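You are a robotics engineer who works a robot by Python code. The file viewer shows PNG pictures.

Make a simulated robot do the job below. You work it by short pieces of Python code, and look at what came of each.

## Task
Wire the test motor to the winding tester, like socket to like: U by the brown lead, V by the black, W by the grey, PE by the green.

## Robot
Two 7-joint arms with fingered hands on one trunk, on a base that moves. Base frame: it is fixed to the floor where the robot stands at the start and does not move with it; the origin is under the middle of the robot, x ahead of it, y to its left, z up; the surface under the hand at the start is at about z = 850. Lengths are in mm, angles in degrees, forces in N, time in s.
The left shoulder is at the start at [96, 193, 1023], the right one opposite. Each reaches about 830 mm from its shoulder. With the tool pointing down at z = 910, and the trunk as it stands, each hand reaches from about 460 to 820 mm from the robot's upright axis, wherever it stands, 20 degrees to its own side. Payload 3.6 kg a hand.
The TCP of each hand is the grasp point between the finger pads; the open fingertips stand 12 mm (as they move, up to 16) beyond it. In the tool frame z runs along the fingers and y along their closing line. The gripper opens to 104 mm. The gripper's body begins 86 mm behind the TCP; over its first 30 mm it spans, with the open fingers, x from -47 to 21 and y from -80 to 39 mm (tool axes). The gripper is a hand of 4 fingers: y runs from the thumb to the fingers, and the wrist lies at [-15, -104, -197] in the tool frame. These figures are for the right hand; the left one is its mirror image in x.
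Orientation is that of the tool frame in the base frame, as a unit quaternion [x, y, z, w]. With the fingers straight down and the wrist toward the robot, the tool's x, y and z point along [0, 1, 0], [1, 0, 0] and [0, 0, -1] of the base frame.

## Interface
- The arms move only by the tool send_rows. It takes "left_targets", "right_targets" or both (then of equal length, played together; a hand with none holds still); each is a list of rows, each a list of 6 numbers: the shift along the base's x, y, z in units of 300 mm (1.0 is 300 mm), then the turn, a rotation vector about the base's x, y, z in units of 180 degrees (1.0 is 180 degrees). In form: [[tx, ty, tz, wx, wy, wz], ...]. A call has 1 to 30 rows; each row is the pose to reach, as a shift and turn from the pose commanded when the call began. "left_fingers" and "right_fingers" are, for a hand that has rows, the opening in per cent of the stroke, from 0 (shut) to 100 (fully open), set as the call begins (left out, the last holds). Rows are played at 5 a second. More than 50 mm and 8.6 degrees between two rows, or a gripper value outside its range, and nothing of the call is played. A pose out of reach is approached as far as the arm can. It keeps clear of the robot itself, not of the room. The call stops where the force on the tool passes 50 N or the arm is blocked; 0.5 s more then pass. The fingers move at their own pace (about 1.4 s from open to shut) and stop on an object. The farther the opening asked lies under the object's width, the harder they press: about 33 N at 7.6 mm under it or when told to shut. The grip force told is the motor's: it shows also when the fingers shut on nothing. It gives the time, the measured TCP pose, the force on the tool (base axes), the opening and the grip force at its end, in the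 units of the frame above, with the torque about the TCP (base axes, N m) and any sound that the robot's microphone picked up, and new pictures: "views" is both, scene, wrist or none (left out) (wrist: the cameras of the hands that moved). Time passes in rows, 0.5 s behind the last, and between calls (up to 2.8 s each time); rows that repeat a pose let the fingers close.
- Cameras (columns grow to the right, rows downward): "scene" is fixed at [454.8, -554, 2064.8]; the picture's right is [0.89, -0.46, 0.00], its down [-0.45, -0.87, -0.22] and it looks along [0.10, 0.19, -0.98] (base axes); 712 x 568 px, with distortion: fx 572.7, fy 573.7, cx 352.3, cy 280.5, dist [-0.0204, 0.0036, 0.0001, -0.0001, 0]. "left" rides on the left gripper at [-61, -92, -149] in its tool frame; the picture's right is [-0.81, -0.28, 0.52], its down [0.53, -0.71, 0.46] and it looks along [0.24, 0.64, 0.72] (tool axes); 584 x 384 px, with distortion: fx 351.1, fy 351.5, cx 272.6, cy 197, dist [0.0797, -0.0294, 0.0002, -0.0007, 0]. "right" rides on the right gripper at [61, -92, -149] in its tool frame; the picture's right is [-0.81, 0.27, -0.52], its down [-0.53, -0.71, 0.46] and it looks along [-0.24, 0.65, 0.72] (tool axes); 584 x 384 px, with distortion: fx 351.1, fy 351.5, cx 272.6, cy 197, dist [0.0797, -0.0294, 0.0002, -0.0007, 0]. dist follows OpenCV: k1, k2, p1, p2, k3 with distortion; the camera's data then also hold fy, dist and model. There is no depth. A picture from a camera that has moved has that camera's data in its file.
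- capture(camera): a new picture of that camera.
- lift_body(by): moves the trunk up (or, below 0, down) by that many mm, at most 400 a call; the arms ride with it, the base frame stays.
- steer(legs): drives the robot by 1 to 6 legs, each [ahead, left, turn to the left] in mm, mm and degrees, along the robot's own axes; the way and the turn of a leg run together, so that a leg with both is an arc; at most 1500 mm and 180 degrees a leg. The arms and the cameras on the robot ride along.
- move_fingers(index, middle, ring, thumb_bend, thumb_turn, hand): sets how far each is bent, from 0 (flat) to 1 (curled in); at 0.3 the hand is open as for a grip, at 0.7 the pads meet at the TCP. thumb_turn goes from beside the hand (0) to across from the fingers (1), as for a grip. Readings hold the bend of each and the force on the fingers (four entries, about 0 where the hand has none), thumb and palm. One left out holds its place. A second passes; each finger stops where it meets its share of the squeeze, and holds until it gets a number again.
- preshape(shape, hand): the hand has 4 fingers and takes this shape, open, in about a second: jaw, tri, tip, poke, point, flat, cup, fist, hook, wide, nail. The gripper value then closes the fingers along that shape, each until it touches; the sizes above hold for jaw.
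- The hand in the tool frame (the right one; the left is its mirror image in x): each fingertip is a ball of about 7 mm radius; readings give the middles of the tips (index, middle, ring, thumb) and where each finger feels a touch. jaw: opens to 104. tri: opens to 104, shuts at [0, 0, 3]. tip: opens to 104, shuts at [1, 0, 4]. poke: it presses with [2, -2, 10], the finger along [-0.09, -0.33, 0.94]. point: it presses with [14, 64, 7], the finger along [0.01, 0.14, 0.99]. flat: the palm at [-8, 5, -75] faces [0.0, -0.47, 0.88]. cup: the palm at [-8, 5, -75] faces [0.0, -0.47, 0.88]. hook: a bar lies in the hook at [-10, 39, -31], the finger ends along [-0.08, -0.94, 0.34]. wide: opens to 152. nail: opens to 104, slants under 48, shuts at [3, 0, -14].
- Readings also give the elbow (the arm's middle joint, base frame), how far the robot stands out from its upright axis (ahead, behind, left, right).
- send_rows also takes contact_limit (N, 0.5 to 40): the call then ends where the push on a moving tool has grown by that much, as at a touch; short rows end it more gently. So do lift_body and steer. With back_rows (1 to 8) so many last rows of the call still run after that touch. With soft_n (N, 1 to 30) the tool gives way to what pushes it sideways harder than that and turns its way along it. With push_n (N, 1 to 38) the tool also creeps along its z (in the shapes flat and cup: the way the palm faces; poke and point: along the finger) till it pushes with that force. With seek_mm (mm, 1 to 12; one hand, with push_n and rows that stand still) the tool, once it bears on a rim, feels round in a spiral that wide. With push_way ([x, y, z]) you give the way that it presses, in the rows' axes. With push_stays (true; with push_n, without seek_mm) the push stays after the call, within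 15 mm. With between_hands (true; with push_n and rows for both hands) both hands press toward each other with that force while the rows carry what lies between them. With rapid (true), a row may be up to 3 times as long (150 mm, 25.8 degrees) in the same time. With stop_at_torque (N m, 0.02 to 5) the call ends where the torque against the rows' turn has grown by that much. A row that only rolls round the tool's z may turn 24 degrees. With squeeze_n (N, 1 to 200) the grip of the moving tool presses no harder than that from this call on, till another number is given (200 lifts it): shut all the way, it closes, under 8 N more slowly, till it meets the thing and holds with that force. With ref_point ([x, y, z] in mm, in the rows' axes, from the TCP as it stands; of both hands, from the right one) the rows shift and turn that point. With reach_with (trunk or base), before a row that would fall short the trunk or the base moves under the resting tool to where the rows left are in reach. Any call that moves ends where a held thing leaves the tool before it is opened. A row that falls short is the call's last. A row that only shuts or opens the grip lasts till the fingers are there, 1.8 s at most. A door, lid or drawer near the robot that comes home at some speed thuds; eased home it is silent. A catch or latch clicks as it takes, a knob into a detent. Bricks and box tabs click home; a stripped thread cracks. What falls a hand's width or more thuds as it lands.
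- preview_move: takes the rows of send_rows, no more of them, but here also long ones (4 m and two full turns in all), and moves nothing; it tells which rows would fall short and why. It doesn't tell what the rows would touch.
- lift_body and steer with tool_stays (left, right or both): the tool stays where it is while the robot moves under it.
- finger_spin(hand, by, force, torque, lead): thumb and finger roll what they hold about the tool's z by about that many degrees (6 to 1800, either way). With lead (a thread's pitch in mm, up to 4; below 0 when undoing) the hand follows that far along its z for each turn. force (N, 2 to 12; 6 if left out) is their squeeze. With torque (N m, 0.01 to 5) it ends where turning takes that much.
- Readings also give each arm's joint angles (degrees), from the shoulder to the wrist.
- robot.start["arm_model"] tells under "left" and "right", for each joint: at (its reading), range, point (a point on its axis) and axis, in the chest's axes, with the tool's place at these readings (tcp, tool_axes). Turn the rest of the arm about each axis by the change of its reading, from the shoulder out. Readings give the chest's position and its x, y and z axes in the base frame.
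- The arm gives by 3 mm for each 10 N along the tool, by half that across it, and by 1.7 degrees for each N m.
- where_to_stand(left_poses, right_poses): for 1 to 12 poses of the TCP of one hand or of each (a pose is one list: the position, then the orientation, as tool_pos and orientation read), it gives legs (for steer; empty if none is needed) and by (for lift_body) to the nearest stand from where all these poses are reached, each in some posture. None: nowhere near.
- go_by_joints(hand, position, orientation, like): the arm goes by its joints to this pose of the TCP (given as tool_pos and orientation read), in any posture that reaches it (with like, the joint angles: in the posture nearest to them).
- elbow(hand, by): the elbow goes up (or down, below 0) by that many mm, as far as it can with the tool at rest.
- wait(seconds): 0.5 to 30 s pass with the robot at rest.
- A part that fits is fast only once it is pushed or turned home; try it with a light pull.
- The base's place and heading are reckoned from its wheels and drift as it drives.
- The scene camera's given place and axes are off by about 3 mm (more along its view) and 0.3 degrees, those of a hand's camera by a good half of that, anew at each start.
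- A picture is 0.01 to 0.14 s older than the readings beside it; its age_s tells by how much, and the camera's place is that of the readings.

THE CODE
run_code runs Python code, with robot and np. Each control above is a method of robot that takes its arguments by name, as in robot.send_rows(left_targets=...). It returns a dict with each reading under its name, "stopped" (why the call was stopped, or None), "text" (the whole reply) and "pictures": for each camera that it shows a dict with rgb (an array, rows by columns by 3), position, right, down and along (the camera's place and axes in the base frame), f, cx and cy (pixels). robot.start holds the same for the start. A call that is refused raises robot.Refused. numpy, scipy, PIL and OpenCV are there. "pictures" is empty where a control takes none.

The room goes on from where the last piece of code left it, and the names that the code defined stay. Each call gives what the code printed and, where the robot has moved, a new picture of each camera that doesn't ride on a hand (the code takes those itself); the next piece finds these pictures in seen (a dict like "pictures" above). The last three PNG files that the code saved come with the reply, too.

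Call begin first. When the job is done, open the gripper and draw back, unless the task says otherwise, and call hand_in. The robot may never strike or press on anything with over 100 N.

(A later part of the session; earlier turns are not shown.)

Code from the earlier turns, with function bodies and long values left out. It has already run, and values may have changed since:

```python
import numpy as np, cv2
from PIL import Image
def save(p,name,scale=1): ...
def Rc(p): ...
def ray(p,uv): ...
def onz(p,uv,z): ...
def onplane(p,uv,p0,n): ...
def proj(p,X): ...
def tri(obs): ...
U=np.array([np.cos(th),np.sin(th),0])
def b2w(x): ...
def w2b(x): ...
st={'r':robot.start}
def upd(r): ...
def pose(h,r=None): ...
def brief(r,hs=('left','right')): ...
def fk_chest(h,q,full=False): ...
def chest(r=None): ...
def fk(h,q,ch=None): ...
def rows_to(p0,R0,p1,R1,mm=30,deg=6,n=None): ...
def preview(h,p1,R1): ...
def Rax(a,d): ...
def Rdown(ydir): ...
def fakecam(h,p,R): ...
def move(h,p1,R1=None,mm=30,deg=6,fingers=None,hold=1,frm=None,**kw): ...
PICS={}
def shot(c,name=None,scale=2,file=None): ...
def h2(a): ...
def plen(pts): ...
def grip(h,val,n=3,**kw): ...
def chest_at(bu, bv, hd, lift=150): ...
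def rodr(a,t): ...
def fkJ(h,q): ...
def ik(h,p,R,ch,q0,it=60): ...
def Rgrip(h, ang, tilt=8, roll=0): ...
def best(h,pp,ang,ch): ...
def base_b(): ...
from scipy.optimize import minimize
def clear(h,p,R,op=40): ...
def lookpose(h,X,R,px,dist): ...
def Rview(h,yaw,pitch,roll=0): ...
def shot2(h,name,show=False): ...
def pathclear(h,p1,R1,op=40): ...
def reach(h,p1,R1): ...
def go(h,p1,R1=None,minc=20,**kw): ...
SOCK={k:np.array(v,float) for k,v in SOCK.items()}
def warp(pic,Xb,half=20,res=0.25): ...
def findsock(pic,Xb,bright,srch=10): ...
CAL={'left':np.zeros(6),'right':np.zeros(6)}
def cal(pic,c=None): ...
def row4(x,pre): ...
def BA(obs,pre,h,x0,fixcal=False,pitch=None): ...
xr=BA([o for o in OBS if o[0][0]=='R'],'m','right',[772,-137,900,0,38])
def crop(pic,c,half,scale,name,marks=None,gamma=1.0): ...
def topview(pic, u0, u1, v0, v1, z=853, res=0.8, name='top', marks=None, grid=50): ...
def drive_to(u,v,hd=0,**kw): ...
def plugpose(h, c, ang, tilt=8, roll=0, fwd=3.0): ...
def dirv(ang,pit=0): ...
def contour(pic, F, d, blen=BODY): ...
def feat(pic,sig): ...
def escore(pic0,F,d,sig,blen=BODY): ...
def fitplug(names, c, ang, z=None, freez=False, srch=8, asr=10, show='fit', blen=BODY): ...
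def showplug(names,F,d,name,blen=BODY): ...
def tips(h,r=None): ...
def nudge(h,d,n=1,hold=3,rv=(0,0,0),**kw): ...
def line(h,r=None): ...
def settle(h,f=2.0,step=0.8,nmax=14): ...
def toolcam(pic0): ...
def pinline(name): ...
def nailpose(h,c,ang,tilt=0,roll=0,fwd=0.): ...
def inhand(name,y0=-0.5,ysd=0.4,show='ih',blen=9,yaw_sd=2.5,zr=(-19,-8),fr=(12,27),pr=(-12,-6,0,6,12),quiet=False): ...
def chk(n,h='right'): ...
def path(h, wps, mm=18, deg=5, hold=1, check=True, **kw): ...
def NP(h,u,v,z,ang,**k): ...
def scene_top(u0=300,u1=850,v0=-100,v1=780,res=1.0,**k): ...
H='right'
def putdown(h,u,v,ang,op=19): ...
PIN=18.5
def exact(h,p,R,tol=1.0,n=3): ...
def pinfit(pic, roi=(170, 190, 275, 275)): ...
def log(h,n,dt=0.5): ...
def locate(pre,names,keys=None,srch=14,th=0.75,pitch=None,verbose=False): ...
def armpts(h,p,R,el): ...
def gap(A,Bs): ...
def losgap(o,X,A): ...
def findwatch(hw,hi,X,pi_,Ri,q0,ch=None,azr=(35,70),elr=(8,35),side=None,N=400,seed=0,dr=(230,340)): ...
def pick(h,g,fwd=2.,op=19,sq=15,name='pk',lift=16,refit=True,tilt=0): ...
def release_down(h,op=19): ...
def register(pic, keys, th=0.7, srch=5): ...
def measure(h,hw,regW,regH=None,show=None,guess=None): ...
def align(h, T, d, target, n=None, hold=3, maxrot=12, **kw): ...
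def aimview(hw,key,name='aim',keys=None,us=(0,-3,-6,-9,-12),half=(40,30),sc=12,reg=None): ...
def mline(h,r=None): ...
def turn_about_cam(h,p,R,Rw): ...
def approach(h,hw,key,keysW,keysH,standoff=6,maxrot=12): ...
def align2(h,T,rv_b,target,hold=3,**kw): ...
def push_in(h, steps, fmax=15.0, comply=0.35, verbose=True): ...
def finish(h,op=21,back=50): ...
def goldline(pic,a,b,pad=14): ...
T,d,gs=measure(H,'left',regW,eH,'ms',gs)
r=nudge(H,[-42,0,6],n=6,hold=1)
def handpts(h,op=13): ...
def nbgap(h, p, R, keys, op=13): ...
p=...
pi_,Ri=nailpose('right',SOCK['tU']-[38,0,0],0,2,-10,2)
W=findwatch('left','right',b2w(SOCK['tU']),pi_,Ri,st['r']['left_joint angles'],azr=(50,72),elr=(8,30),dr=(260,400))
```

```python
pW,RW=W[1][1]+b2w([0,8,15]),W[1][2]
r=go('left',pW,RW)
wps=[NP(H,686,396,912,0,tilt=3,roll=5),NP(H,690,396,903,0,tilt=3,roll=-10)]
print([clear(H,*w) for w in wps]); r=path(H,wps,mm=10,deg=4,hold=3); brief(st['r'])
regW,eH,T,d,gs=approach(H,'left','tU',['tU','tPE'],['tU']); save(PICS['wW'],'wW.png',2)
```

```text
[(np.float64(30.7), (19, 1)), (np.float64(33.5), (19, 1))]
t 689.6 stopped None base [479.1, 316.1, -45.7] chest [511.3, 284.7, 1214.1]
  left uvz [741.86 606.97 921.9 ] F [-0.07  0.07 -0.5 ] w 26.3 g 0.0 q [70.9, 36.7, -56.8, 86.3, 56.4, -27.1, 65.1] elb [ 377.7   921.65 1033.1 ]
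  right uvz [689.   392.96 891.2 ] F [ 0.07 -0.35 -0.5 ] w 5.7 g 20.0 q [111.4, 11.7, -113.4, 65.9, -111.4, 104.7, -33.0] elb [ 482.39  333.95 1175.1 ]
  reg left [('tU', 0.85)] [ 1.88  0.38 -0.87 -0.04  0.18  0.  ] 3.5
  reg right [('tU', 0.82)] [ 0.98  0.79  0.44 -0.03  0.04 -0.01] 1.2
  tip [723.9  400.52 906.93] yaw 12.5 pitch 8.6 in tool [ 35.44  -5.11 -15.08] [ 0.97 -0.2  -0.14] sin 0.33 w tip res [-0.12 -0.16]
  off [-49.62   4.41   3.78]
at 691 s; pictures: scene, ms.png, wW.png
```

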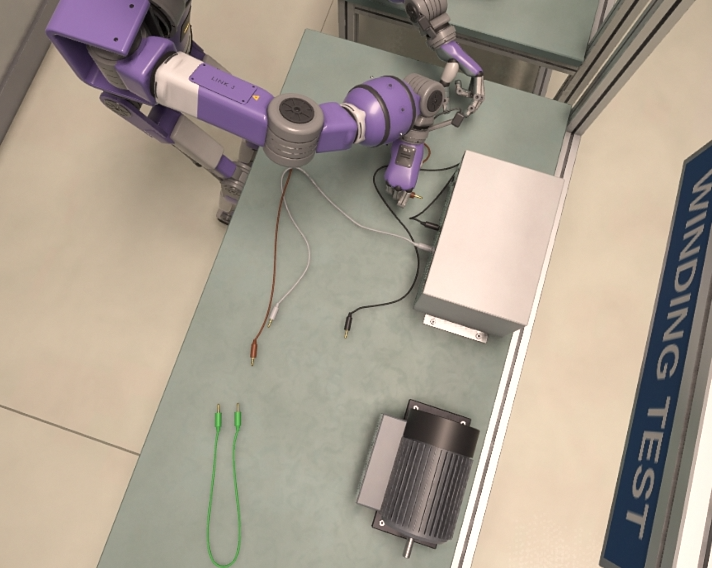

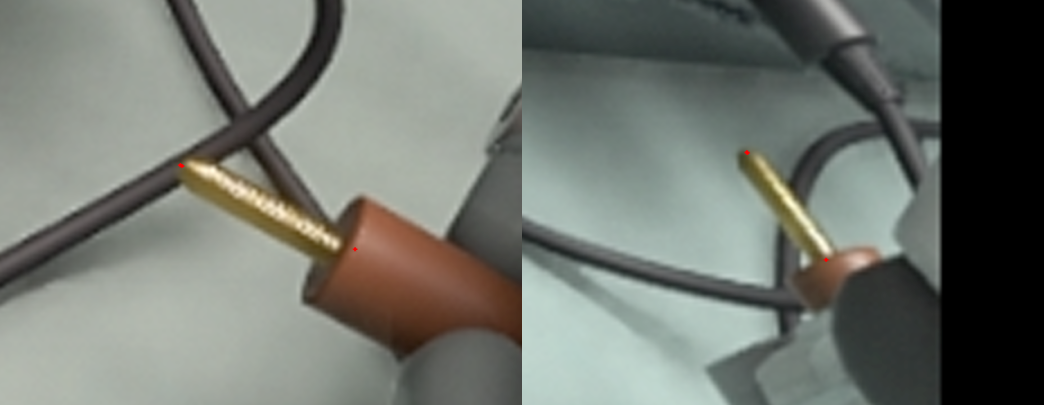

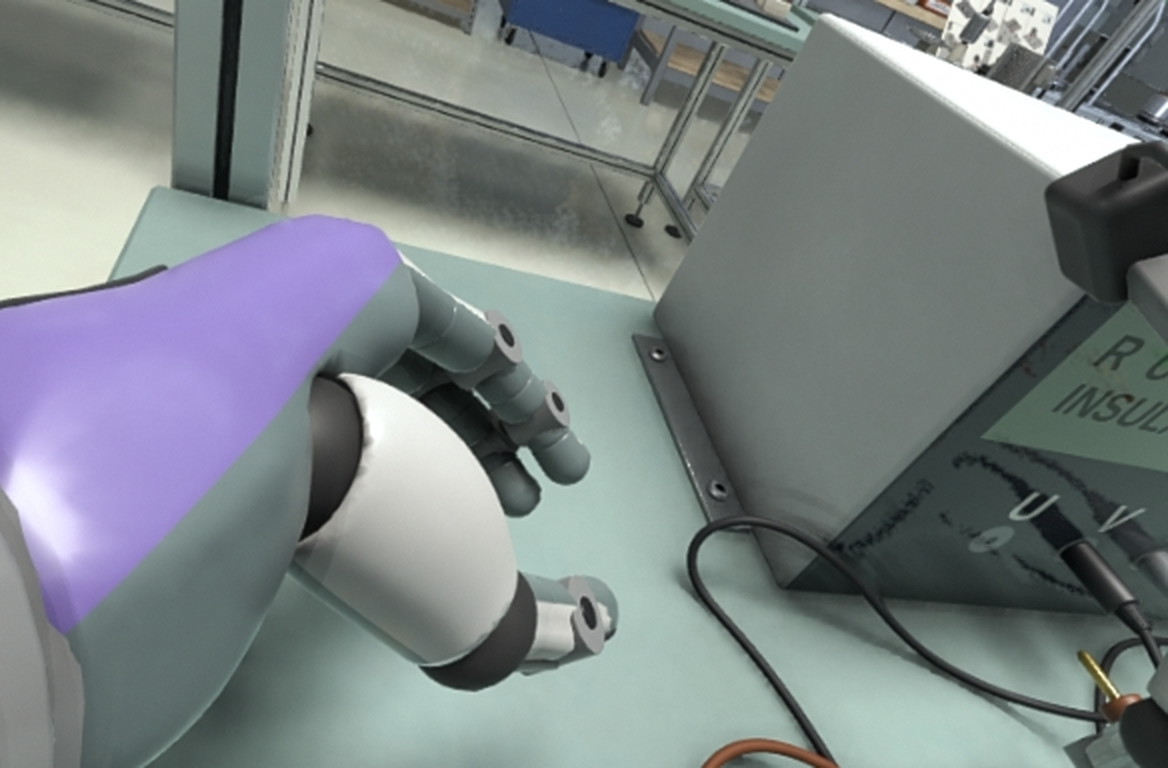

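```python
def fit2(h,hw,regW,eH,T0,d0,show='ms',blens=(9,4)):
    ph=robot.capture(camera=h)['pictures'][h]; pw=robot.capture(camera=hw)['pictures'][hw]; ph['hand']=h
    qh=cal(ph,CAL[h]+eH); qw={k:v for k,v in regW.items() if not k.startswith('_')}; qw['rgb']=pw['rgb']; qh.pop('hand'); qw.pop('hand',None)
    def un(x): d=dirv(x[3],x[4]); return b2w(x[:3])-d*PIN,d
    def cost(x,sig):
        F,d=un(x); return -escore(qh,F,d,sig,blens[0])-escore(qw,F,d,sig,blens[1])
    db=w2b(d0); outs=[]
    for dy,dp in ((0,0),(-8,-6),(8,6),(-14,-10)):
        x=np.r_[w2b(T0),np.degrees(np.arctan2(db[1],db[0]))+dy,np.degrees(np.arcsin(db[2]))+dp]
        for sig,stp in ((1.0,1.0),(0.5,0.4),(0.5,0.4)):
            o=minimize(cost,x,args=(sig,),method='Nelder-Mead',options=dict(initial_simplex=np.vstack([x,x+np.diag([stp,stp,stp,3*stp,3*stp])]),xatol=.02,fatol=1e-4)); x=o.x
        outs.append((o.fun,x))
    outs.sort(key=lambda a:a[0]); [print('  ',round(-f,3),x) for f,x in outs]
    F,d=un(outs[0][1])
    if show:
        ims=[crop(q,proj(q,F+d*4)[0],(45,35),6,None,contour(q,F,d,bl)[0],0.8)[0] for q,bl in zip((qh,qw),blens)]; Image.fromarray(np.hstack(ims)).save(show+'.png')
    return F+d*PIN,d
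T,d=fit2(H,'left',regW,eH,T,d)
p=robot.capture(camera='scene')['pictures']['scene']; topview(p,660,790,350,440,z=904,res=0.15,name='top',grid=20);
```

```text
8.193 [723.65 399.63 906.03   3.57   3.54]
   8.193 [723.65 399.63 906.03   3.53   3.5 ]
   8.193 [723.64 399.64 906.05   3.6    3.59]
   8.134 [724.64 398.56 905.24  -3.32  -2.7 ]
at 691 s; pictures: ms.png, top.png
```

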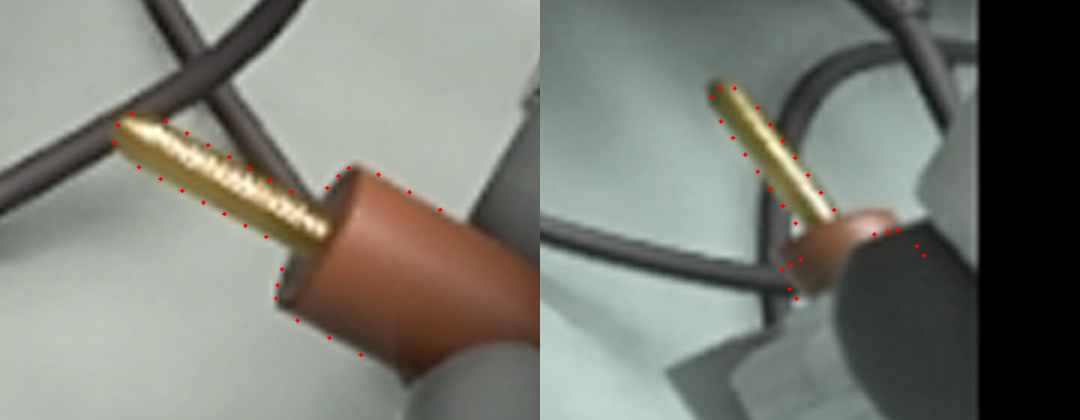

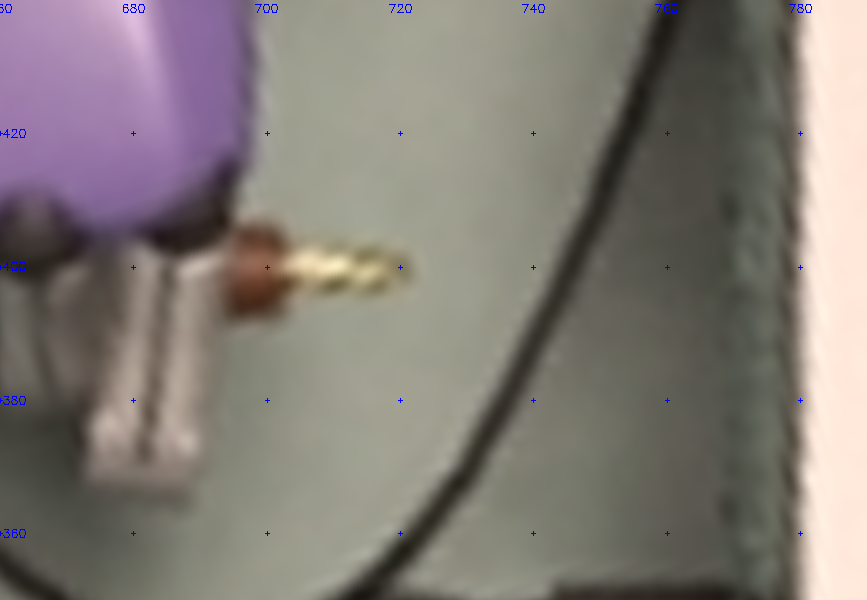

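```python
r=align2(H,T,[0,1.0,-2.0],SOCK['tU']-[6,0,0],contact_limit=3); line(H); print(clear(H,*pose(H)))
q=aimview('left','tU',keys=['tU']); shot2(H,'wR2',True);
```

```text
p [730.24 391.27 889.7 ] F [ 0.28  0.71 -0.8 ] w 5.7 g 20.2 ff [18.5, 0.0, 0.0, 0.0, 17.9, 0.1] 
(np.float64(17.2), (17, 1))
  reg left [('tU', 0.74)] [ 2.28  0.32 -0.9  -0.04  0.2  -0.  ] 4.3
at 694 s; pictures: scene, aim.png, wR2.png
```

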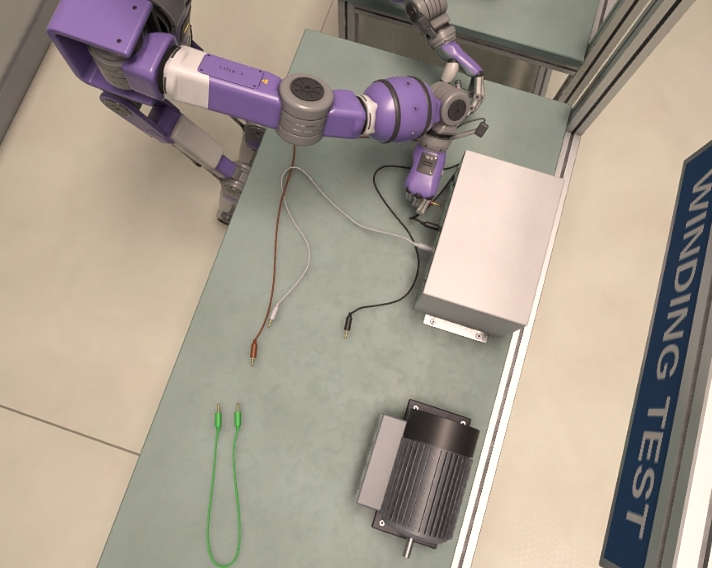

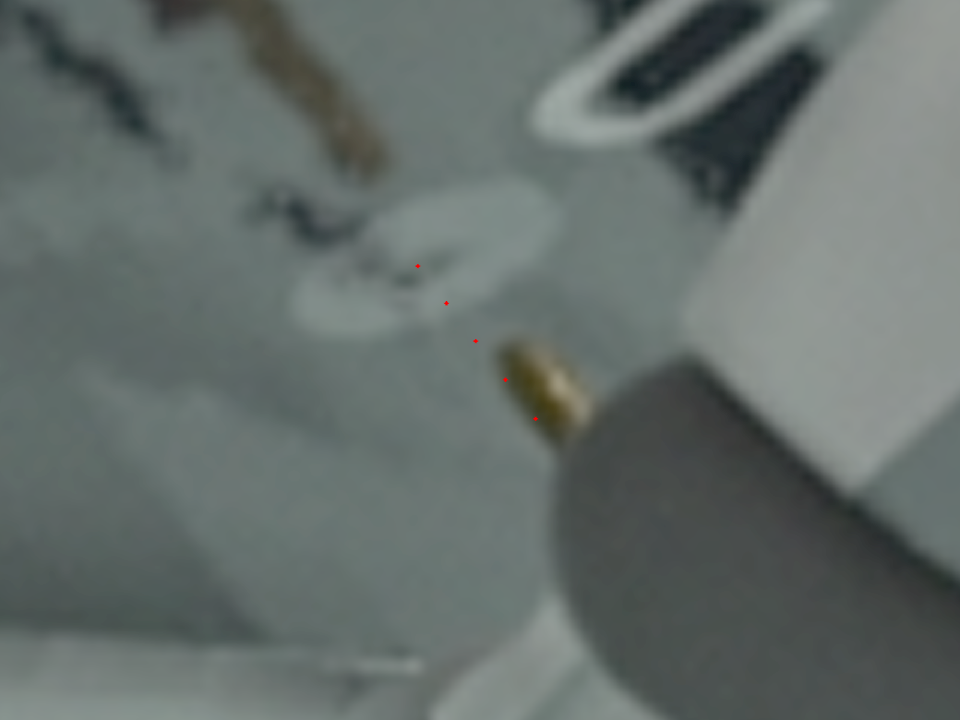

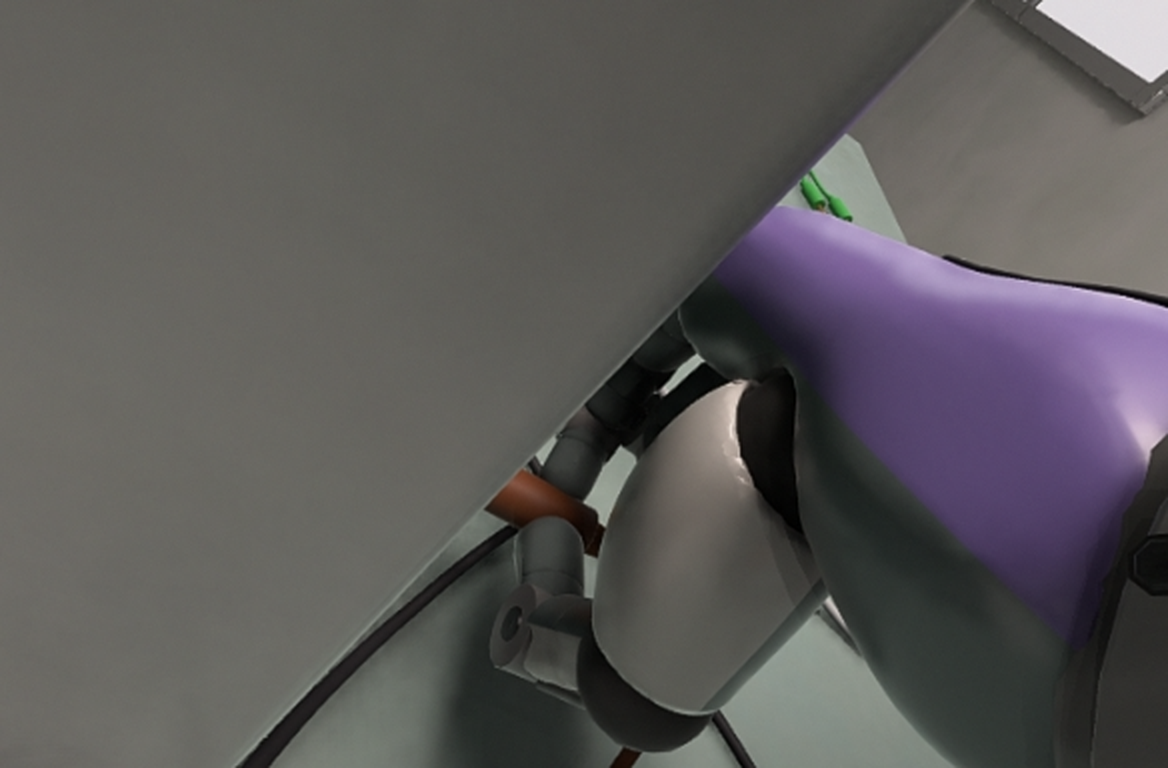

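```python
def aimoff(q,key,foot,centre,half=(40,30),sc=12):
    c=proj(q,b2w(SOCK[key]+[-8,0,0]))[0]; x0,y0=int(c[0]-half[0]),int(c[1]-half[1])
    f=lambda a: w2b(onplane(q,((a[0]+.5)/sc+x0-.5,(a[1]+.5)/sc+y0-.5),b2w(SOCK[key]),U))
    return f(foot)-f(centre)
o=aimoff(q,'tU',(439,261.5),(426,258)); print(o)
s=push_in(H,[[3.5,-o[1],-o[2]]],fmax=5); q=aimview('left','tU',reg=q)
```

```text
[ 0.   -1.42 -0.2 ]
[3.5  1.42 0.2 ] p [733.55 391.93 888.2 ] F [ 0.18 -0.37 -0.82] T [ 0.01  0.03 -0.01] w 5.7 g 19.9
at 694 s; pictures: scene, aim.png
```

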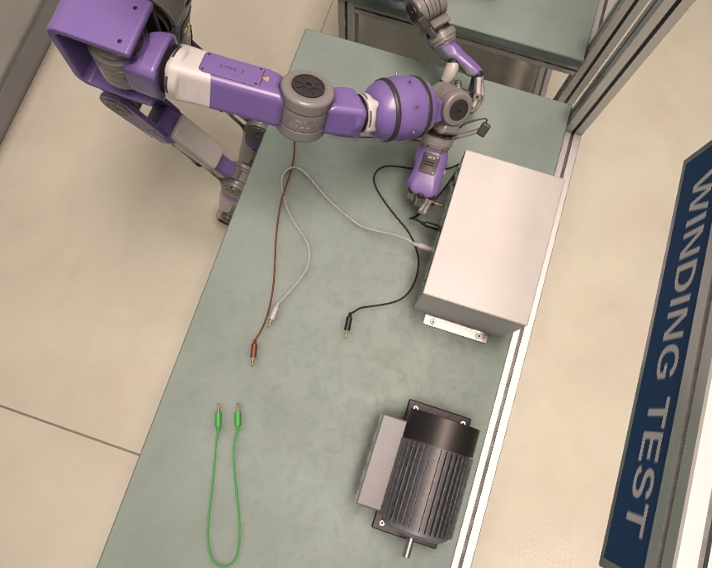

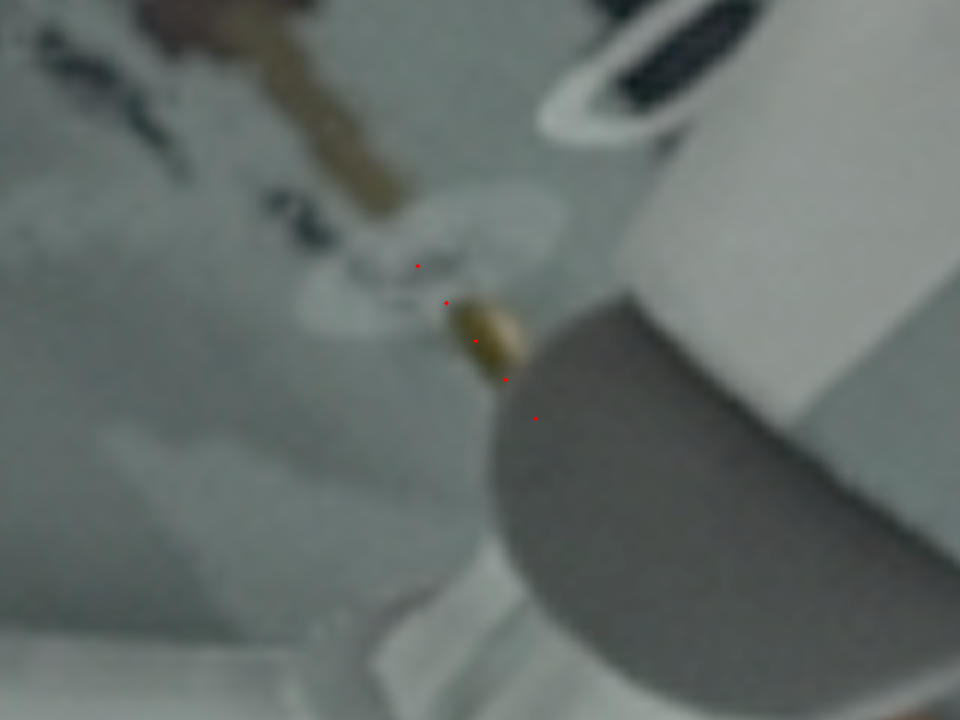

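```python
s=push_in(H,[[2,0,0]]*4,fmax=4.5,comply=0.25)
F=w2b(st['r'][H+'_mean force'])
if -F[0]<3:
    s=push_in(H,[[2,0,0]]*5+[[1.3,0,0]]*9,fmax=16,comply=0.25); print(s)
```

```text
[2. 0. 0.] p [737.24 391.4  889.  ] F [-0.01 -0.4  -0.14] T [0.03 0.01 0.  ] w 5.7 g 20.5 
[4. 0. 0.] p [738.78 393.11 887.9 ] F [-0.25  0.33 -0.39] T [ 0.   -0.01  0.  ] w 5.7 g 20.1 
[6. 0. 0.] p [740.41 392.49 888.2 ] F [ 0.18 -0.8  -0.09] T [ 0.01 -0.01 -0.01] w 5.7 g 20.0 
[8. 0. 0.] p [742.88 392.72 888.2 ] F [-1.53 -0.97  0.34] T [ 0.   -0.01 -0.03] w 5.7 g 20.2 
[2. 0. 0.] p [743.23 392.93 888.  ] F [-3.24 -0.73 -0.05] T [-0.04 -0.06 -0.05] w 5.7 g 20.7 
[4. 0. 0.] p [746.62 393.67 888.4 ] F [-3.94 -1.    0.28] T [ 0.02 -0.05  0.  ] w 5.7 g 19.7 
[ 6.   -0.25  0.  ] p [747.98 392.06 888.3 ] F [-3.69 -1.14  0.16] T [ 0.01 -0.04 -0.02] w 5.6 g 20.2 
[ 8.   -0.54  0.  ] p [749.61 392.   889.2 ] F [-4.05 -1.08  0.4 ] T [ 0.01 -0.06  0.01] w 5.6 g 19.8 
[10.   -0.81  0.  ] p [750.88 391.3  888.4 ] F [-7.88 -2.14  0.19] T [ 0.01 -0.08 -0.05] w 5.7 g 20.2 
[11.3  -1.34  0.  ] p [751.31 391.03 888.3 ] F [-8.54 -1.63  0.56] T [ 0.02 -0.13 -0.02] w 5.7 g 19.7 
[12.6  -1.75  0.  ] p [752.31 390.33 889.4 ] F [-8.38 -1.14 -0.11] T [ 0.04 -0.13 -0.01] w 5.6 g 20.0 
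Traceback (most recent call last):
  File "code98", line 5, in <module>
    s=push_in(H,[[2,0,0]]*5+[[1.3,0,0]]*9,fmax=16,comply=0.25); print(s)
  File "code82", line 6, in push_in
    d=np.array(s,float)+c; r=nudge(h,d,hold=2); tot+=d; F=w2b(r[h+'_mean force']); Tq=w2b(r[h+'_ft_torque'])
                                                              ~^^^^^^^^^^^^^^^^^
KeyError: 'right_mean force'
at 702 s; pictures: scene
```

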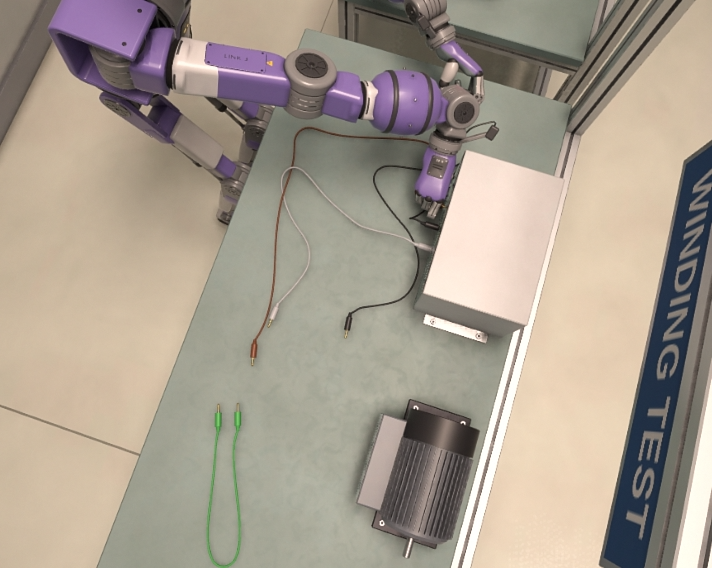

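```python
r=st['r']; print(r['stopped']); print('\n'.join(l for l in r['text'].split('\n') if not l.startswith('left')))
```

```text
None
clock: 702.4
right_tool_pos: [805.7, -263.0, 889.3]
right_orientation: [0.909, -0.407, -0.02, 0.087]
right_ft_force: [-7.0, 6.0, -0.4]
right_ft_torque: [-0.1, -0.09, -0.04]
right_width: 5.6
right_gripper_force: 20.8
right_shape: nail
right_bend: [0.75, 1.0, 1.0, 0.5, 1.0]
right_finger forces: [19.0, 0.1, 0.1, 0.0, 18.0, 0.0]
right_fingertips: [[5.5, 9.0, -12.7], [-7.9, -3.3, -58.9], [-25.0, -4.2, -64.7], [2.5, -10.5, -15.6]]
right_touch: [[4.5, 5.2, -12.1], -, -, [2.1, -6.8, -14.4]]
right_joint angles: [102.8, -8.9, -107.9, 13.5, -119.6, 95.8, -60.3]
right_elbow: [648.2, -21.9, 1131.8]
right hand out of reach, approached as far as the arm can: row 1 (row 1: the arm is stretched; short by 4.0 mm and 0.0 degrees)
right joints allow a turn about the tool's z of: [0.0, 0.0]
trunk travel left (down, up): [-437.0, 99.0]
robot x, y, heading: [479.1, 316.2, -45.7]
stands out: [721.0, 260.0, 438.0, 260.0]
chest position: [510.2, 284.8, 1213.1]
chest axes: [[0.6366, -0.6476, -0.4188], [0.7131, 0.701, 0.0001], [0.2936, -0.2987, 0.9081]]
at 702 s; pictures: none, as the robot has not moved
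```

```python
def meanF(h,r=None):
    r=r or st['r']; return w2b(r.get(h+'_mean force',r[h+'_ft_force']))
r=nudge(H,[-4,0,0],n=2,hold=2); mline(H); p0,R0=pose(H)
r=grip(H,20,7); mline(H)
r=nudge(H,[-8,0,0],n=2,hold=1)
r=upd(robot.lift_body(by=-35,tool_stays='both')); brief(r); print(w2b(pose(H)[0]-p0))
q=aimview('left','tU',reg=q); print(reach(H,p0+b2w([12,0,0]),R0))
```

```text
p [750.68 390.1  889.2 ] Fm [ 2.34  0.77 -1.52] w 5.6 g 19.9 tips [3.6, 8.0, -13.3] [3.8, -12.1, -14.8] touch [[2.9, 4.8, -12.1], None, None, [4.2, -7.4, -14.1]] [] 
p [749.06 390.16 889.4 ] Fm [ 0.65  0.25 -0.23] w 22.0 g 0.0 tips [1.8, 18.2, -13.4] [3.0, -18.1, -14.3] touch None [] 
t 707.8 stopped None base [479.1, 316.1, -45.7] chest [518.1, 278.2, 1178.0]
  left uvz [741.8  606.19 922.6 ] F [ 0.36 -0.35  0.3 ] w 26.3 g 0.1 q [75.3, 38.8, -54.0, 92.9, 53.8, -32.9, 70.0] elb [ 384.22  936.56 1005.7 ]
  right uvz [740.92 390.86 890.7 ] F [-0.    0.28  0.6 ] w 22.0 g 0.1 q [112.6, 5.8, -103.0, 46.2, -120.1, 107.8, -47.8] elb [ 492.49  368.05 1131.1 ]
[-9.77  0.76  1.5 ]
(True, 'every row is in reach\nright fingertips at the last pose, as now bent (base frame): [[802.0, -283.0, 904.0], [815.0, -256.0, 934.0], [807.0, -240.0, 941.0], [829.0, -259.0, 900.0]]')
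at 708 s; pictures: scene, aim.png
```

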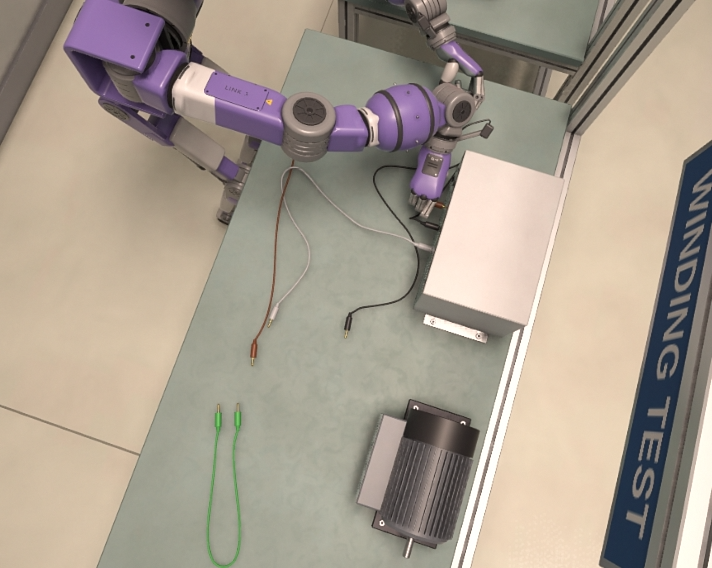

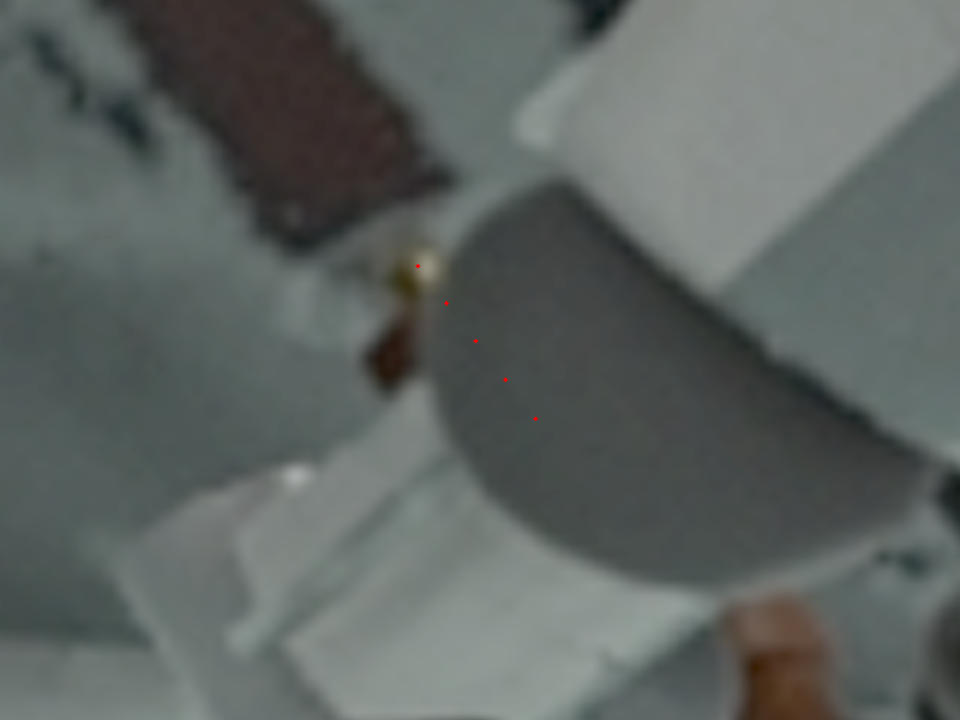

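```python
def push_in(h,steps,fmax=15.,comply=0.25,verbose=True):
    tot=np.zeros(3); c=np.zeros(3); snap=False
    for s in steps:
        d=np.array(s,float)+c; r=nudge(h,d,hold=2); tot+=d; F=meanF(h); Tq=w2b(r[h+'_ft_torque'])
        c=np.array([0,F[1],F[2]])*comply; c[np.abs(c)<0.25]=0; c=c.clip(-1,1)
        if verbose: print(tot,'p',w2b(pose(h)[0]),'F',F,'T',Tq,'w',r[h+'_width'],'g',r[h+'_gripper_force'],r.get('heard') or '')
        if r.get('heard') and 'snap' in str(r['heard']): snap=True; break
        if -F[0]>fmax or r['stopped']: break
        if 'out of reach' in r['text']: print('OUT OF REACH'); break
    return snap
r=move(H,p0+b2w([-2.5,0.5,-1.5]),R0,mm=3,hold=2,contact_limit=3); mline(H)
r=grip(H,0,10,squeeze_n=5); mline(H)
F=meanF(H); nudge(H,[0,F[1]*.3,F[2]*.3],hold=0)
r=grip(H,0,6,squeeze_n=20); mline(H)
if r[H+'_width']>3.5:
    s=push_in(H,[[2,0,0]]*2+[[1.3,0,0]]*9,fmax=16); print(s)
```

```text
p [747.66 388.45 887.9 ] Fm [-0.16  0.1  -0.27] w 22.0 g 0.0 tips [1.8, 18.2, -13.4] [3.0, -18.1, -14.3] touch None [] 
p [747.51 388.59 888.  ] Fm [-0.27  0.27  0.11] w 7.3 g 5.1 tips [4.1, 8.3, -14.2] [2.4, -14.2, -14.3] touch [[4.0, 4.8, -13.4], None, None, [3.0, -7.9, -13.5]] [] 
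p [748.91 390.16 886.7 ] Fm [-0.24  0.2   0.14] w 5.2 g 20.1 tips [4.3, 8.7, -12.4] [3.2, -12.7, -16.0] touch [[3.2, 4.5, -13.1], None, None, [3.4, -8.3, -14.1]] [] 
[2. 0. 0.] p [747.65 389.01 887.7 ] F [-4.02 -0.69  0.54] T [ 0.01 -0.07 -0.03] w 5.4 g 19.9 
[4. 0. 0.] p [748.29 388.95 887.7 ] F [-8.45 -1.18  0.74] T [-0.02 -0.16  0.  ] w 5.3 g 20.5 
[ 5.3 -0.3  0. ] p [750.2  388.75 887.1 ] F [-10.2   -1.04   0.63] T [ 0.06 -0.18 -0.02] w 5.3 g 19.8 
[ 6.6  -0.56  0.  ] p [750.83 389.54 887.  ] F [-11.86  -0.7    0.89] T [ 0.   -0.18  0.  ] w 5.0 g 20.0 
[ 7.9  -0.56  0.  ] p [752.6  389.06 885.9 ] F [-9.61 -0.34  1.52] T [-0.03 -0.12 -0.01] w 5.0 g 20.1 snap
True
at 717 s; pictures: scene
```

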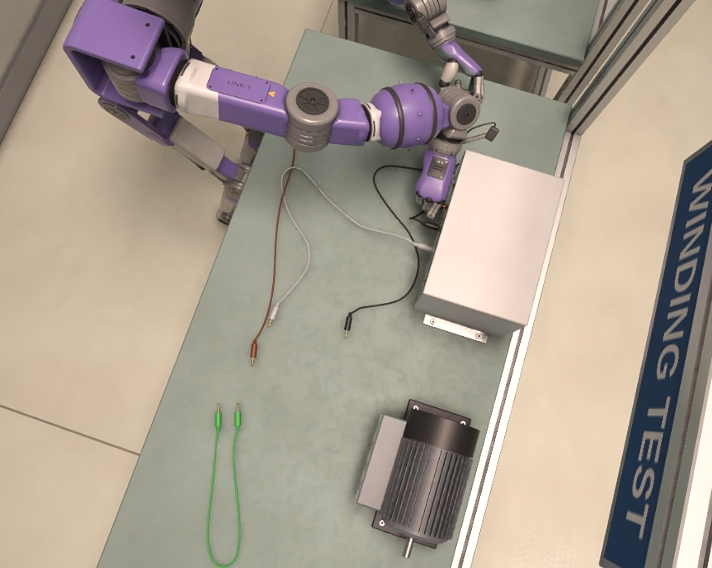

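```python
def finish(h,op=21,back=50):
    for i in range(3):
        r=nudge(h,[1.2,0,0],hold=2); F=meanF(h)
        if -F[0]>12: break
    u1=w2b(pose(h)[0])[0]; print('seated',round(u1,1),F)
    r=nudge(h,[F[0]/2.2,0,0],n=2,hold=2)
    for i in range(5):
        r=nudge(h,[-1.1,0,0],hold=2); F=meanF(h)
        if F[0]>3: break
    print('pull',round(w2b(pose(h)[0])[0],1),F,r.get('heard'))
    r=nudge(h,[(F[0]+9)/2.1,0,0],n=3,hold=2); F=meanF(h); print('again',round(w2b(pose(h)[0])[0],1),F)
    r=nudge(h,[(F[0]+2)/2.2,0,0],n=1,hold=1)
    r=grip(h,op,7); line(h)
    zt=w2b(pose(h)[1][:,2])
    r=nudge(h,-zt*24+[-10,0,0],n=5,hold=0,contact_limit=4); line(h)
    if not r['stopped']: r=nudge(h,[-back,0,25],n=5,hold=1)
finish(H)
shot2('left','wL',True)
go('left',b2w([640,760,1030])); go('left',b2w([560,870,1140]),Rview('left',10,0))
r=upd(robot.lift_body(by=35))
path(H,[NP(H,610,330,1040,20,roll=10),NP(H,560,300,1130,45)],mm=30,deg=7); brief(st['r'])
```

```text
seated 755.4 [-12.41  -1.32   1.34]
pull 752.2 [3.87 1.38 0.8 ] None
again 753.0 [-7.29  0.49  1.44]
p [752.18 389.05 887.  ] F [-0.5   0.49  1.  ] w 21.7 g 0.1 ff [0.0, 0.0, 0.1, 0.1, 0.0, 0.1] 
p [743.16 393.71 909.6 ] F [-0.22  0.35  0.3 ] w 21.7 g 0.0 ff [0.1, 0.0, 0.0, 0.0, 0.1, 0.0] 
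t 737.5 stopped None base [479.1, 316.1, -45.7] chest [510.8, 285.0, 1212.7]
  left uvz [ 559.81  870.56 1174.3 ] F [-0.71  0.42 -0.4 ] w 26.3 g 0.0 q [91.7, 62.7, -24.4, 121.7, 68.8, -112.9, 47.8] elb [ 322.58 1030.35 1166.3 ]
  right uvz [ 558.65  298.41 1118.9 ] F [-0.21 -0.36 -0.7 ] w 21.7 g 0.0 q [153.1, 59.8, -110.7, 127.0, -103.0, 100.8, -74.3] elb [ 321.45  114.39 1309.3 ]
at 737 s; pictures: scene, wL.png
```

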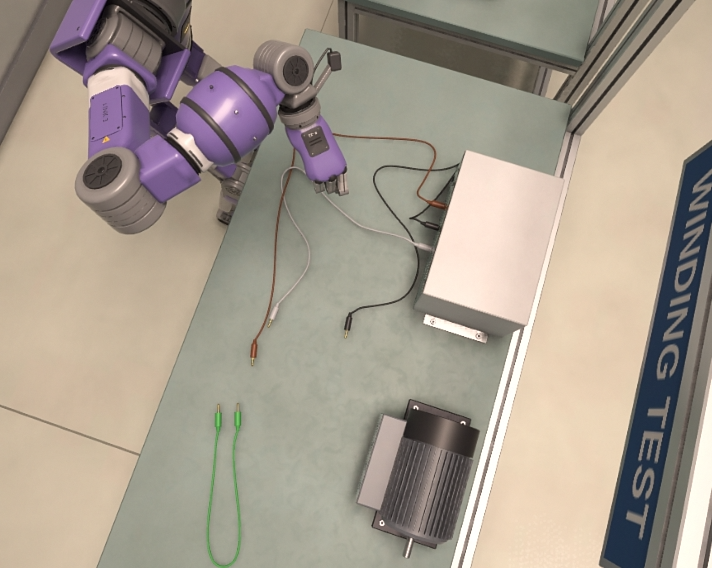

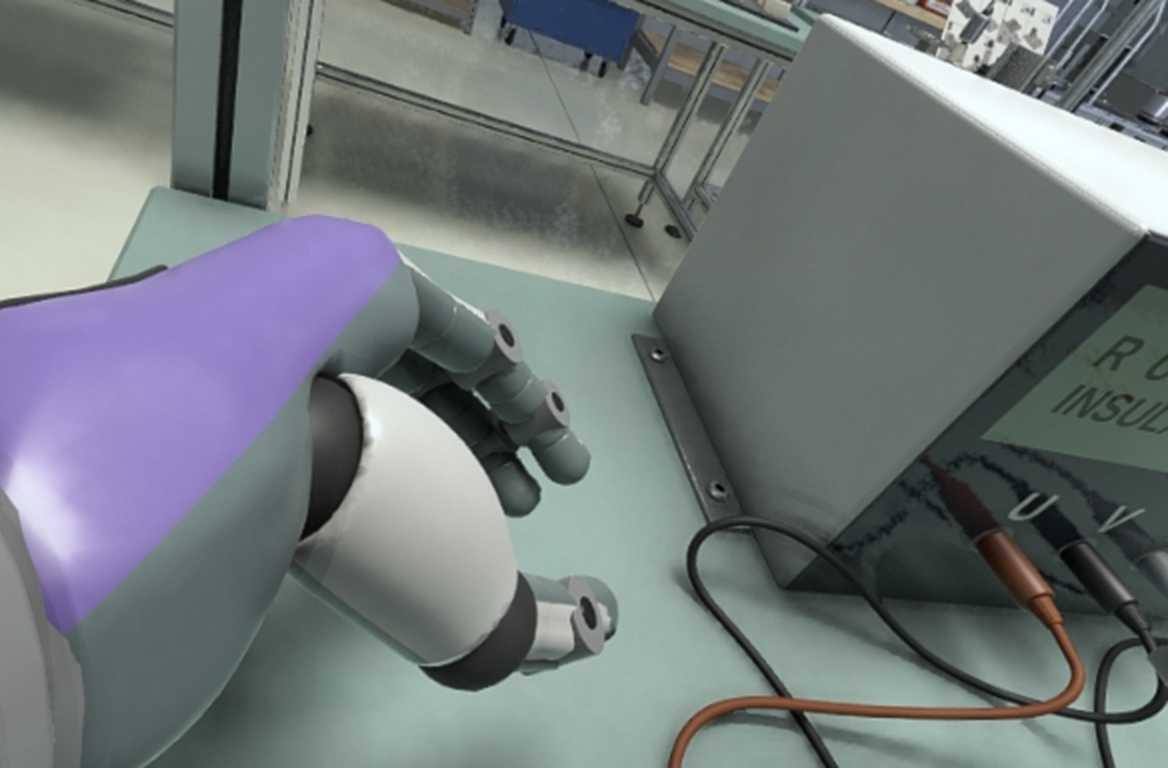

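```python
for (bu,bv,hd,lift) in [(165,200,0,180),(165,260,0,180)]:
    ch=chest_at(bu,bv,hd,lift); print('stand',bu,bv,hd,lift)
    for nm,pp,ang,rl in [('A',(485,-15,857),-78,0),('K2',(652,95,857),-85,0),('G2',(497,65,857),-90,0),('mU',(762,-156,902),0,10),('mV',(762,-195,902),0,22),('mW',(762,-118,902),0,-20),('mPE',(762,-79,902),0,-20),('grn2',(498,-154,857),112,0)]:
        p,R=nailpose('right',pp,ang,0,rl); res=[ik('right',p,R,ch,s) for s in ([110,40,-110,70,-110,90,-45],[110,40,-110,70,-70,95,30],[80,100,-80,120,-130,20,-140])]
        q,e,mg,el=min(res,key=lambda a:(round(a[1]),-a[2])); print('  ',nm,q.round(),round(e),round(mg))
r=drive_to(165,220); brief(r); print(r['stands out'])
```

```text
stand 165 200 0 180
   A [ 110.   48. -112.  111.  -75.   90.   49.] 0 25
   K2 [ 110.   13. -113.   55.  -59.   97.   34.] 0 18
   G2 [ 107.   38. -107.  106.  -69.   85.   63.] 0 30
   mU [ 115.   41. -106.   68. -109.   86.  -60.] 0 29
   mV [ 112.   47. -100.   60. -101.   81.  -75.] 0 34
   mW [ 115.   23. -122.   64. -118.  100.  -44.] 0 15
   mPE [ 116.   17. -123.   63. -114.  102.  -42.] 0 13
   grn2 [  61.  103.  -77.  127. -136.   15. -146.] 0 17
stand 165 260 0 180
   A [ 111.   57. -112.  111.  -78.   93.   41.] 0 22
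   K2 [ 111.   21. -114.   60.  -61.   97.   30.] 0 18
   G2 [ 108.   47. -108.  107.  -71.   87.   57.] 0 28
   mU [ 113.   45. -104.   62. -110.   83.  -69.] 0 32
   mV [ 111.   47.  -98.   48. -100.   79.  -86.] 0 36
   mW [ 114.   30. -120.   65. -123.   97.  -49.] 0 18
   mPE [ 115.   26. -121.   65. -120.   99.  -46.] 0 16
   grn2 [  28.  110.  -55.  117. -134.   -3. -143.] 0 27
base [171.22 215.9    0.2 ] None
t 741.2 stopped None base [274.0, 29.2, -45.3] chest [302.6, 0.4, 1213.2]
  left uvz [ 614.52  524.05 1174.8 ] F [ 0.42  0.29 -0.3 ] w 26.3 g 0.0 q [91.7, 62.7, -24.4, 121.7, 68.8, -112.8, 47.8] elb [ 380.87  680.05 1166.6 ]
  right uvz [ 615.13  -48.16 1117.6 ] F [-0.    0.14 -0.8 ] w 21.7 g 0.0 q [153.0, 59.8, -110.7, 127.0, -103.0, 100.8, -74.2] elb [ 378.51 -233.02 1307.8 ]
[505.0, 260.0, 543.0, 516.0]
at 741 s; pictures: scene
```

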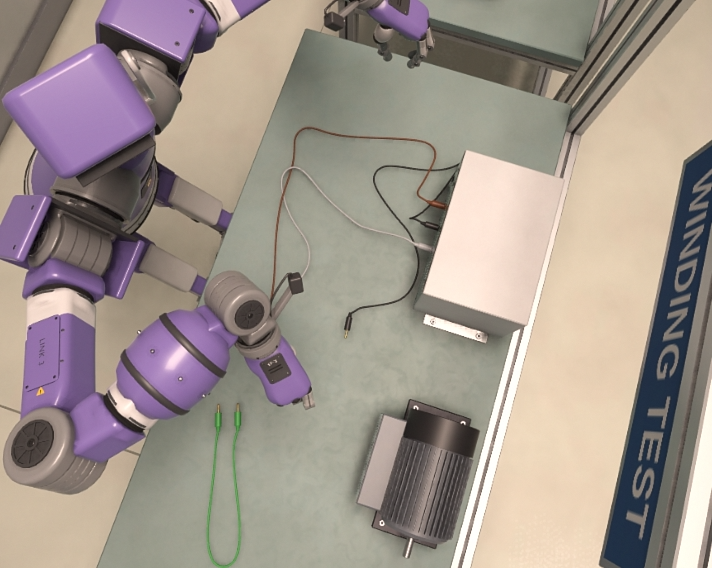

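```python
SOCK.update(row4(xr[:5],'m'))
MC=b2w([772,-137,900])
for i,(yaw,pit,rol,px,ds) in enumerate([(-10,20,0,(160,170),260),(-45,0,0,(170,120),240)]):
    R=Rview('right',yaw,pit,rol); p=lookpose('right',MC,R,px,ds)
    if go('right',p,R): shot2('right',f'Rn{i}'); print(i,st['r']['right_joint angles'])
x=locate('m',['Rn0','Rn1'],verbose=True); print({k:v for k,v in SOCK.items() if k[0]=='m'})
pi_,Ri=nailpose('right',SOCK['mU']-[38,0,0],0,3,20,2)
W=findwatch('left','right',b2w(SOCK['mU']),pi_,Ri,[90,30,-80,90,40,-40,100],azr=(45,70),elr=(12,32),dr=(260,420))
```

```text
0 [128.1, 87.8, -125.9, 114.9, -161.7, 36.6, -99.8]
1 [126.4, 68.6, -119.5, 114.4, -132.6, 75.4, -77.8]
Rn0 mPE [772.03 -85.86 900.22] 0.97 [9.1  2.41 0.45]
Rn0 mW [ 771.97 -124.02  900.14] 0.97 [9.1  2.42 0.49]
Rn0 mU [ 771.91 -162.21  900.05] 0.97 [9.13 2.39 0.56]
Rn0 mV [ 771.85 -200.38  899.99] 0.96 [9.16 2.39 0.65]
Rn1 mPE [772.03 -84.13 903.34] 0.96 [9.08 2.35 0.45]
Rn1 mW [ 771.97 -122.19  903.18] 0.97 [9.09 2.39 0.6 ]
Rn1 mU [ 771.91 -160.36  903.09] 0.97 [9.07 2.35 0.73]
Rn1 mV [ 771.85 -198.5   902.93] 0.98 [9.15 2.35 0.88]
row [ 772.82 -142.52  900.79   -0.26] sd [0.69 0.71 0.74 0.13] cost 4.7 n 16
{'mPE': array([773.08, -85.07, 900.79]), 'mW': array([ 772.91, -123.37,  900.79]), 'mU': array([ 772.74, -161.67,  900.79]), 'mV': array([ 772.56, -199.97,  900.79])}
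worker [ 109.61   53.8   -99.45   76.87 -106.95   80.55  -62.6 ] 0 34 [ 436.55 -211.04 1178.61] (np.float64(18.7), (10, 2))
[748.01  34.74 946.83] [ 83.   9. -90.  89. -30. -53.  86.] (47, 12, 312, array([518., 131.]), 121, np.float64(65.1), 32)
[737.5   27.93 948.91] [ 93.   9. -94.  92.  -7. -47.  68.] (49, 16, 329, array([427., 115.]), 104, np.float64(61.6), 32)
[730.04   6.65 949.79] [ 75.  11. -75.  86. -20. -25. 102.] (53, 20, 339, array([420., 259.]), 123, np.float64(60.0), 34)
[711.29  28.78 916.97] [ 94.  12. -87.  84.  41. -38.  79.] (58, 29, 338, array([420., 129.]), 146, np.float64(59.3), 35)
[778.14  45.58 929.18] [ 90.  12. -88.  80.   1. -30.  79.] (60, 19, 323, array([499., 122.]), 145, np.float64(43.4), 35)
at 746 s; pictures: scene
```

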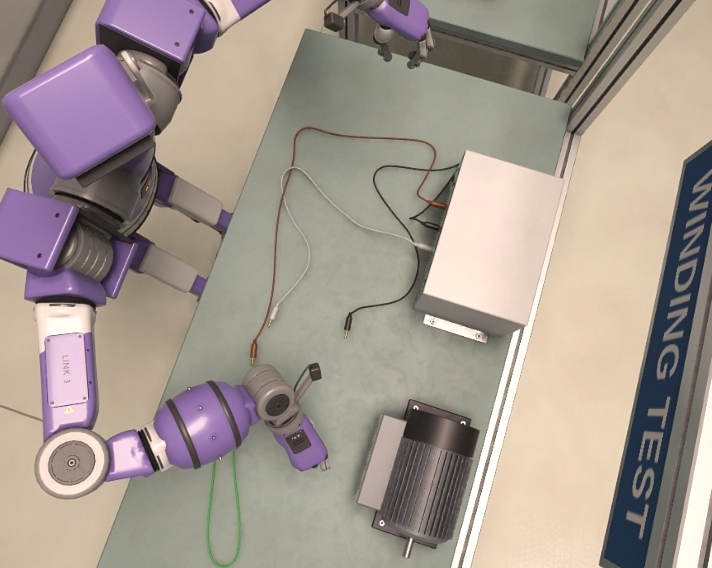

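```python
WM=W[1]
r=path(H,[NP(H,580,-80,970,-20),NP(H,485,15,900,-78)],mm=30,deg=7); brief(st['r'],[H]); grip(H,19,3)
shot2(H,'h1'); bA=fitplug(['h1'],(484,-18),-76,asr=10,show=None)
bA=pick(H,bA,fwd=2.5,sq=20)
if bA is not None:
    inhand('pk2')
    wps=[NP(H,480,0,960,-75,tilt=5),NP(H,500,40,1060,-65,tilt=25),NP(H,610,0,1060,-55,tilt=25)]
    r=path(H,wps,mm=16); line(H); brief(st['r'],[H])
```

```text
t 750.6 stopped None base [273.9, 28.9, -45.3] chest [300.8, 0.4, 1216.1]
  right uvz [485.49  18.95 885.7 ] F [-0.15  0.56 -0.2 ] w 21.7 g 0.0 q [115.8, 45.9, -115.3, 113.7, -68.9, 89.6, 51.7] elb [ 465.11 -181.85 1199.8 ]
plug [483.31 -16.32 857.   -76.07] score 3.29
plug [481.88 -15.68 857.   -76.44] score 3.16
p [481.37 -10.51 842.8 ] F [-0.42 -0.85  1.9 ] w 20.4 g 0.1 ff [1.8, 0.0, 0.1, 0.0, 0.0, 0.1] 
   tipz [856.87 858.13] [[5.7, 13.5, -7.0], None, None, None] off [-0.25 -0.72  1.2 ]
p [481.58 -11.   856.8 ] F [ 1.06 -0.2  -0.3 ] w 9.7 g 5.4 ff [3.5, 0.0, 0.1, 0.0, 3.5, 0.1] 
p [481.87 -11.14 856.6 ] F [ 0.08 -0.64  0.  ] w 6.4 g 20.2 ff [17.5, 0.2, 0.0, 0.0, 16.7, 0.0] 
    [[5.1, 4.7, -13.0], None, None, [3.6, -6.6, -14.6]]
pk2 front,y,z,yaw,pitch [ 16.56  -0.45 -11.22  -0.34   6.39] tip [37.54 -0.66 -7.32] sc 3.41 px [243.89 240.24 209.73 222.67] ang 27.2
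p [ 612.62   -3.21 1047.9 ] F [-0.77 -0.36 -0.1 ] w 6.3 g 19.5 ff [18.4, 0.0, 0.1, 0.0, 17.5, 0.1] 
t 769.9 stopped None base [273.9, 28.9, -45.3] chest [300.6, 0.6, 1216.5]
  right uvz [ 612.62   -3.21 1047.9 ] F [-0.77 -0.36 -0.1 ] w 6.3 g 19.5 q [142.2, 25.4, -124.6, 100.4, -68.3, 109.7, 36.4] elb [ 495.6   -85.48 1328.1 ]
at 770 s; pictures: scene, ih.png
```

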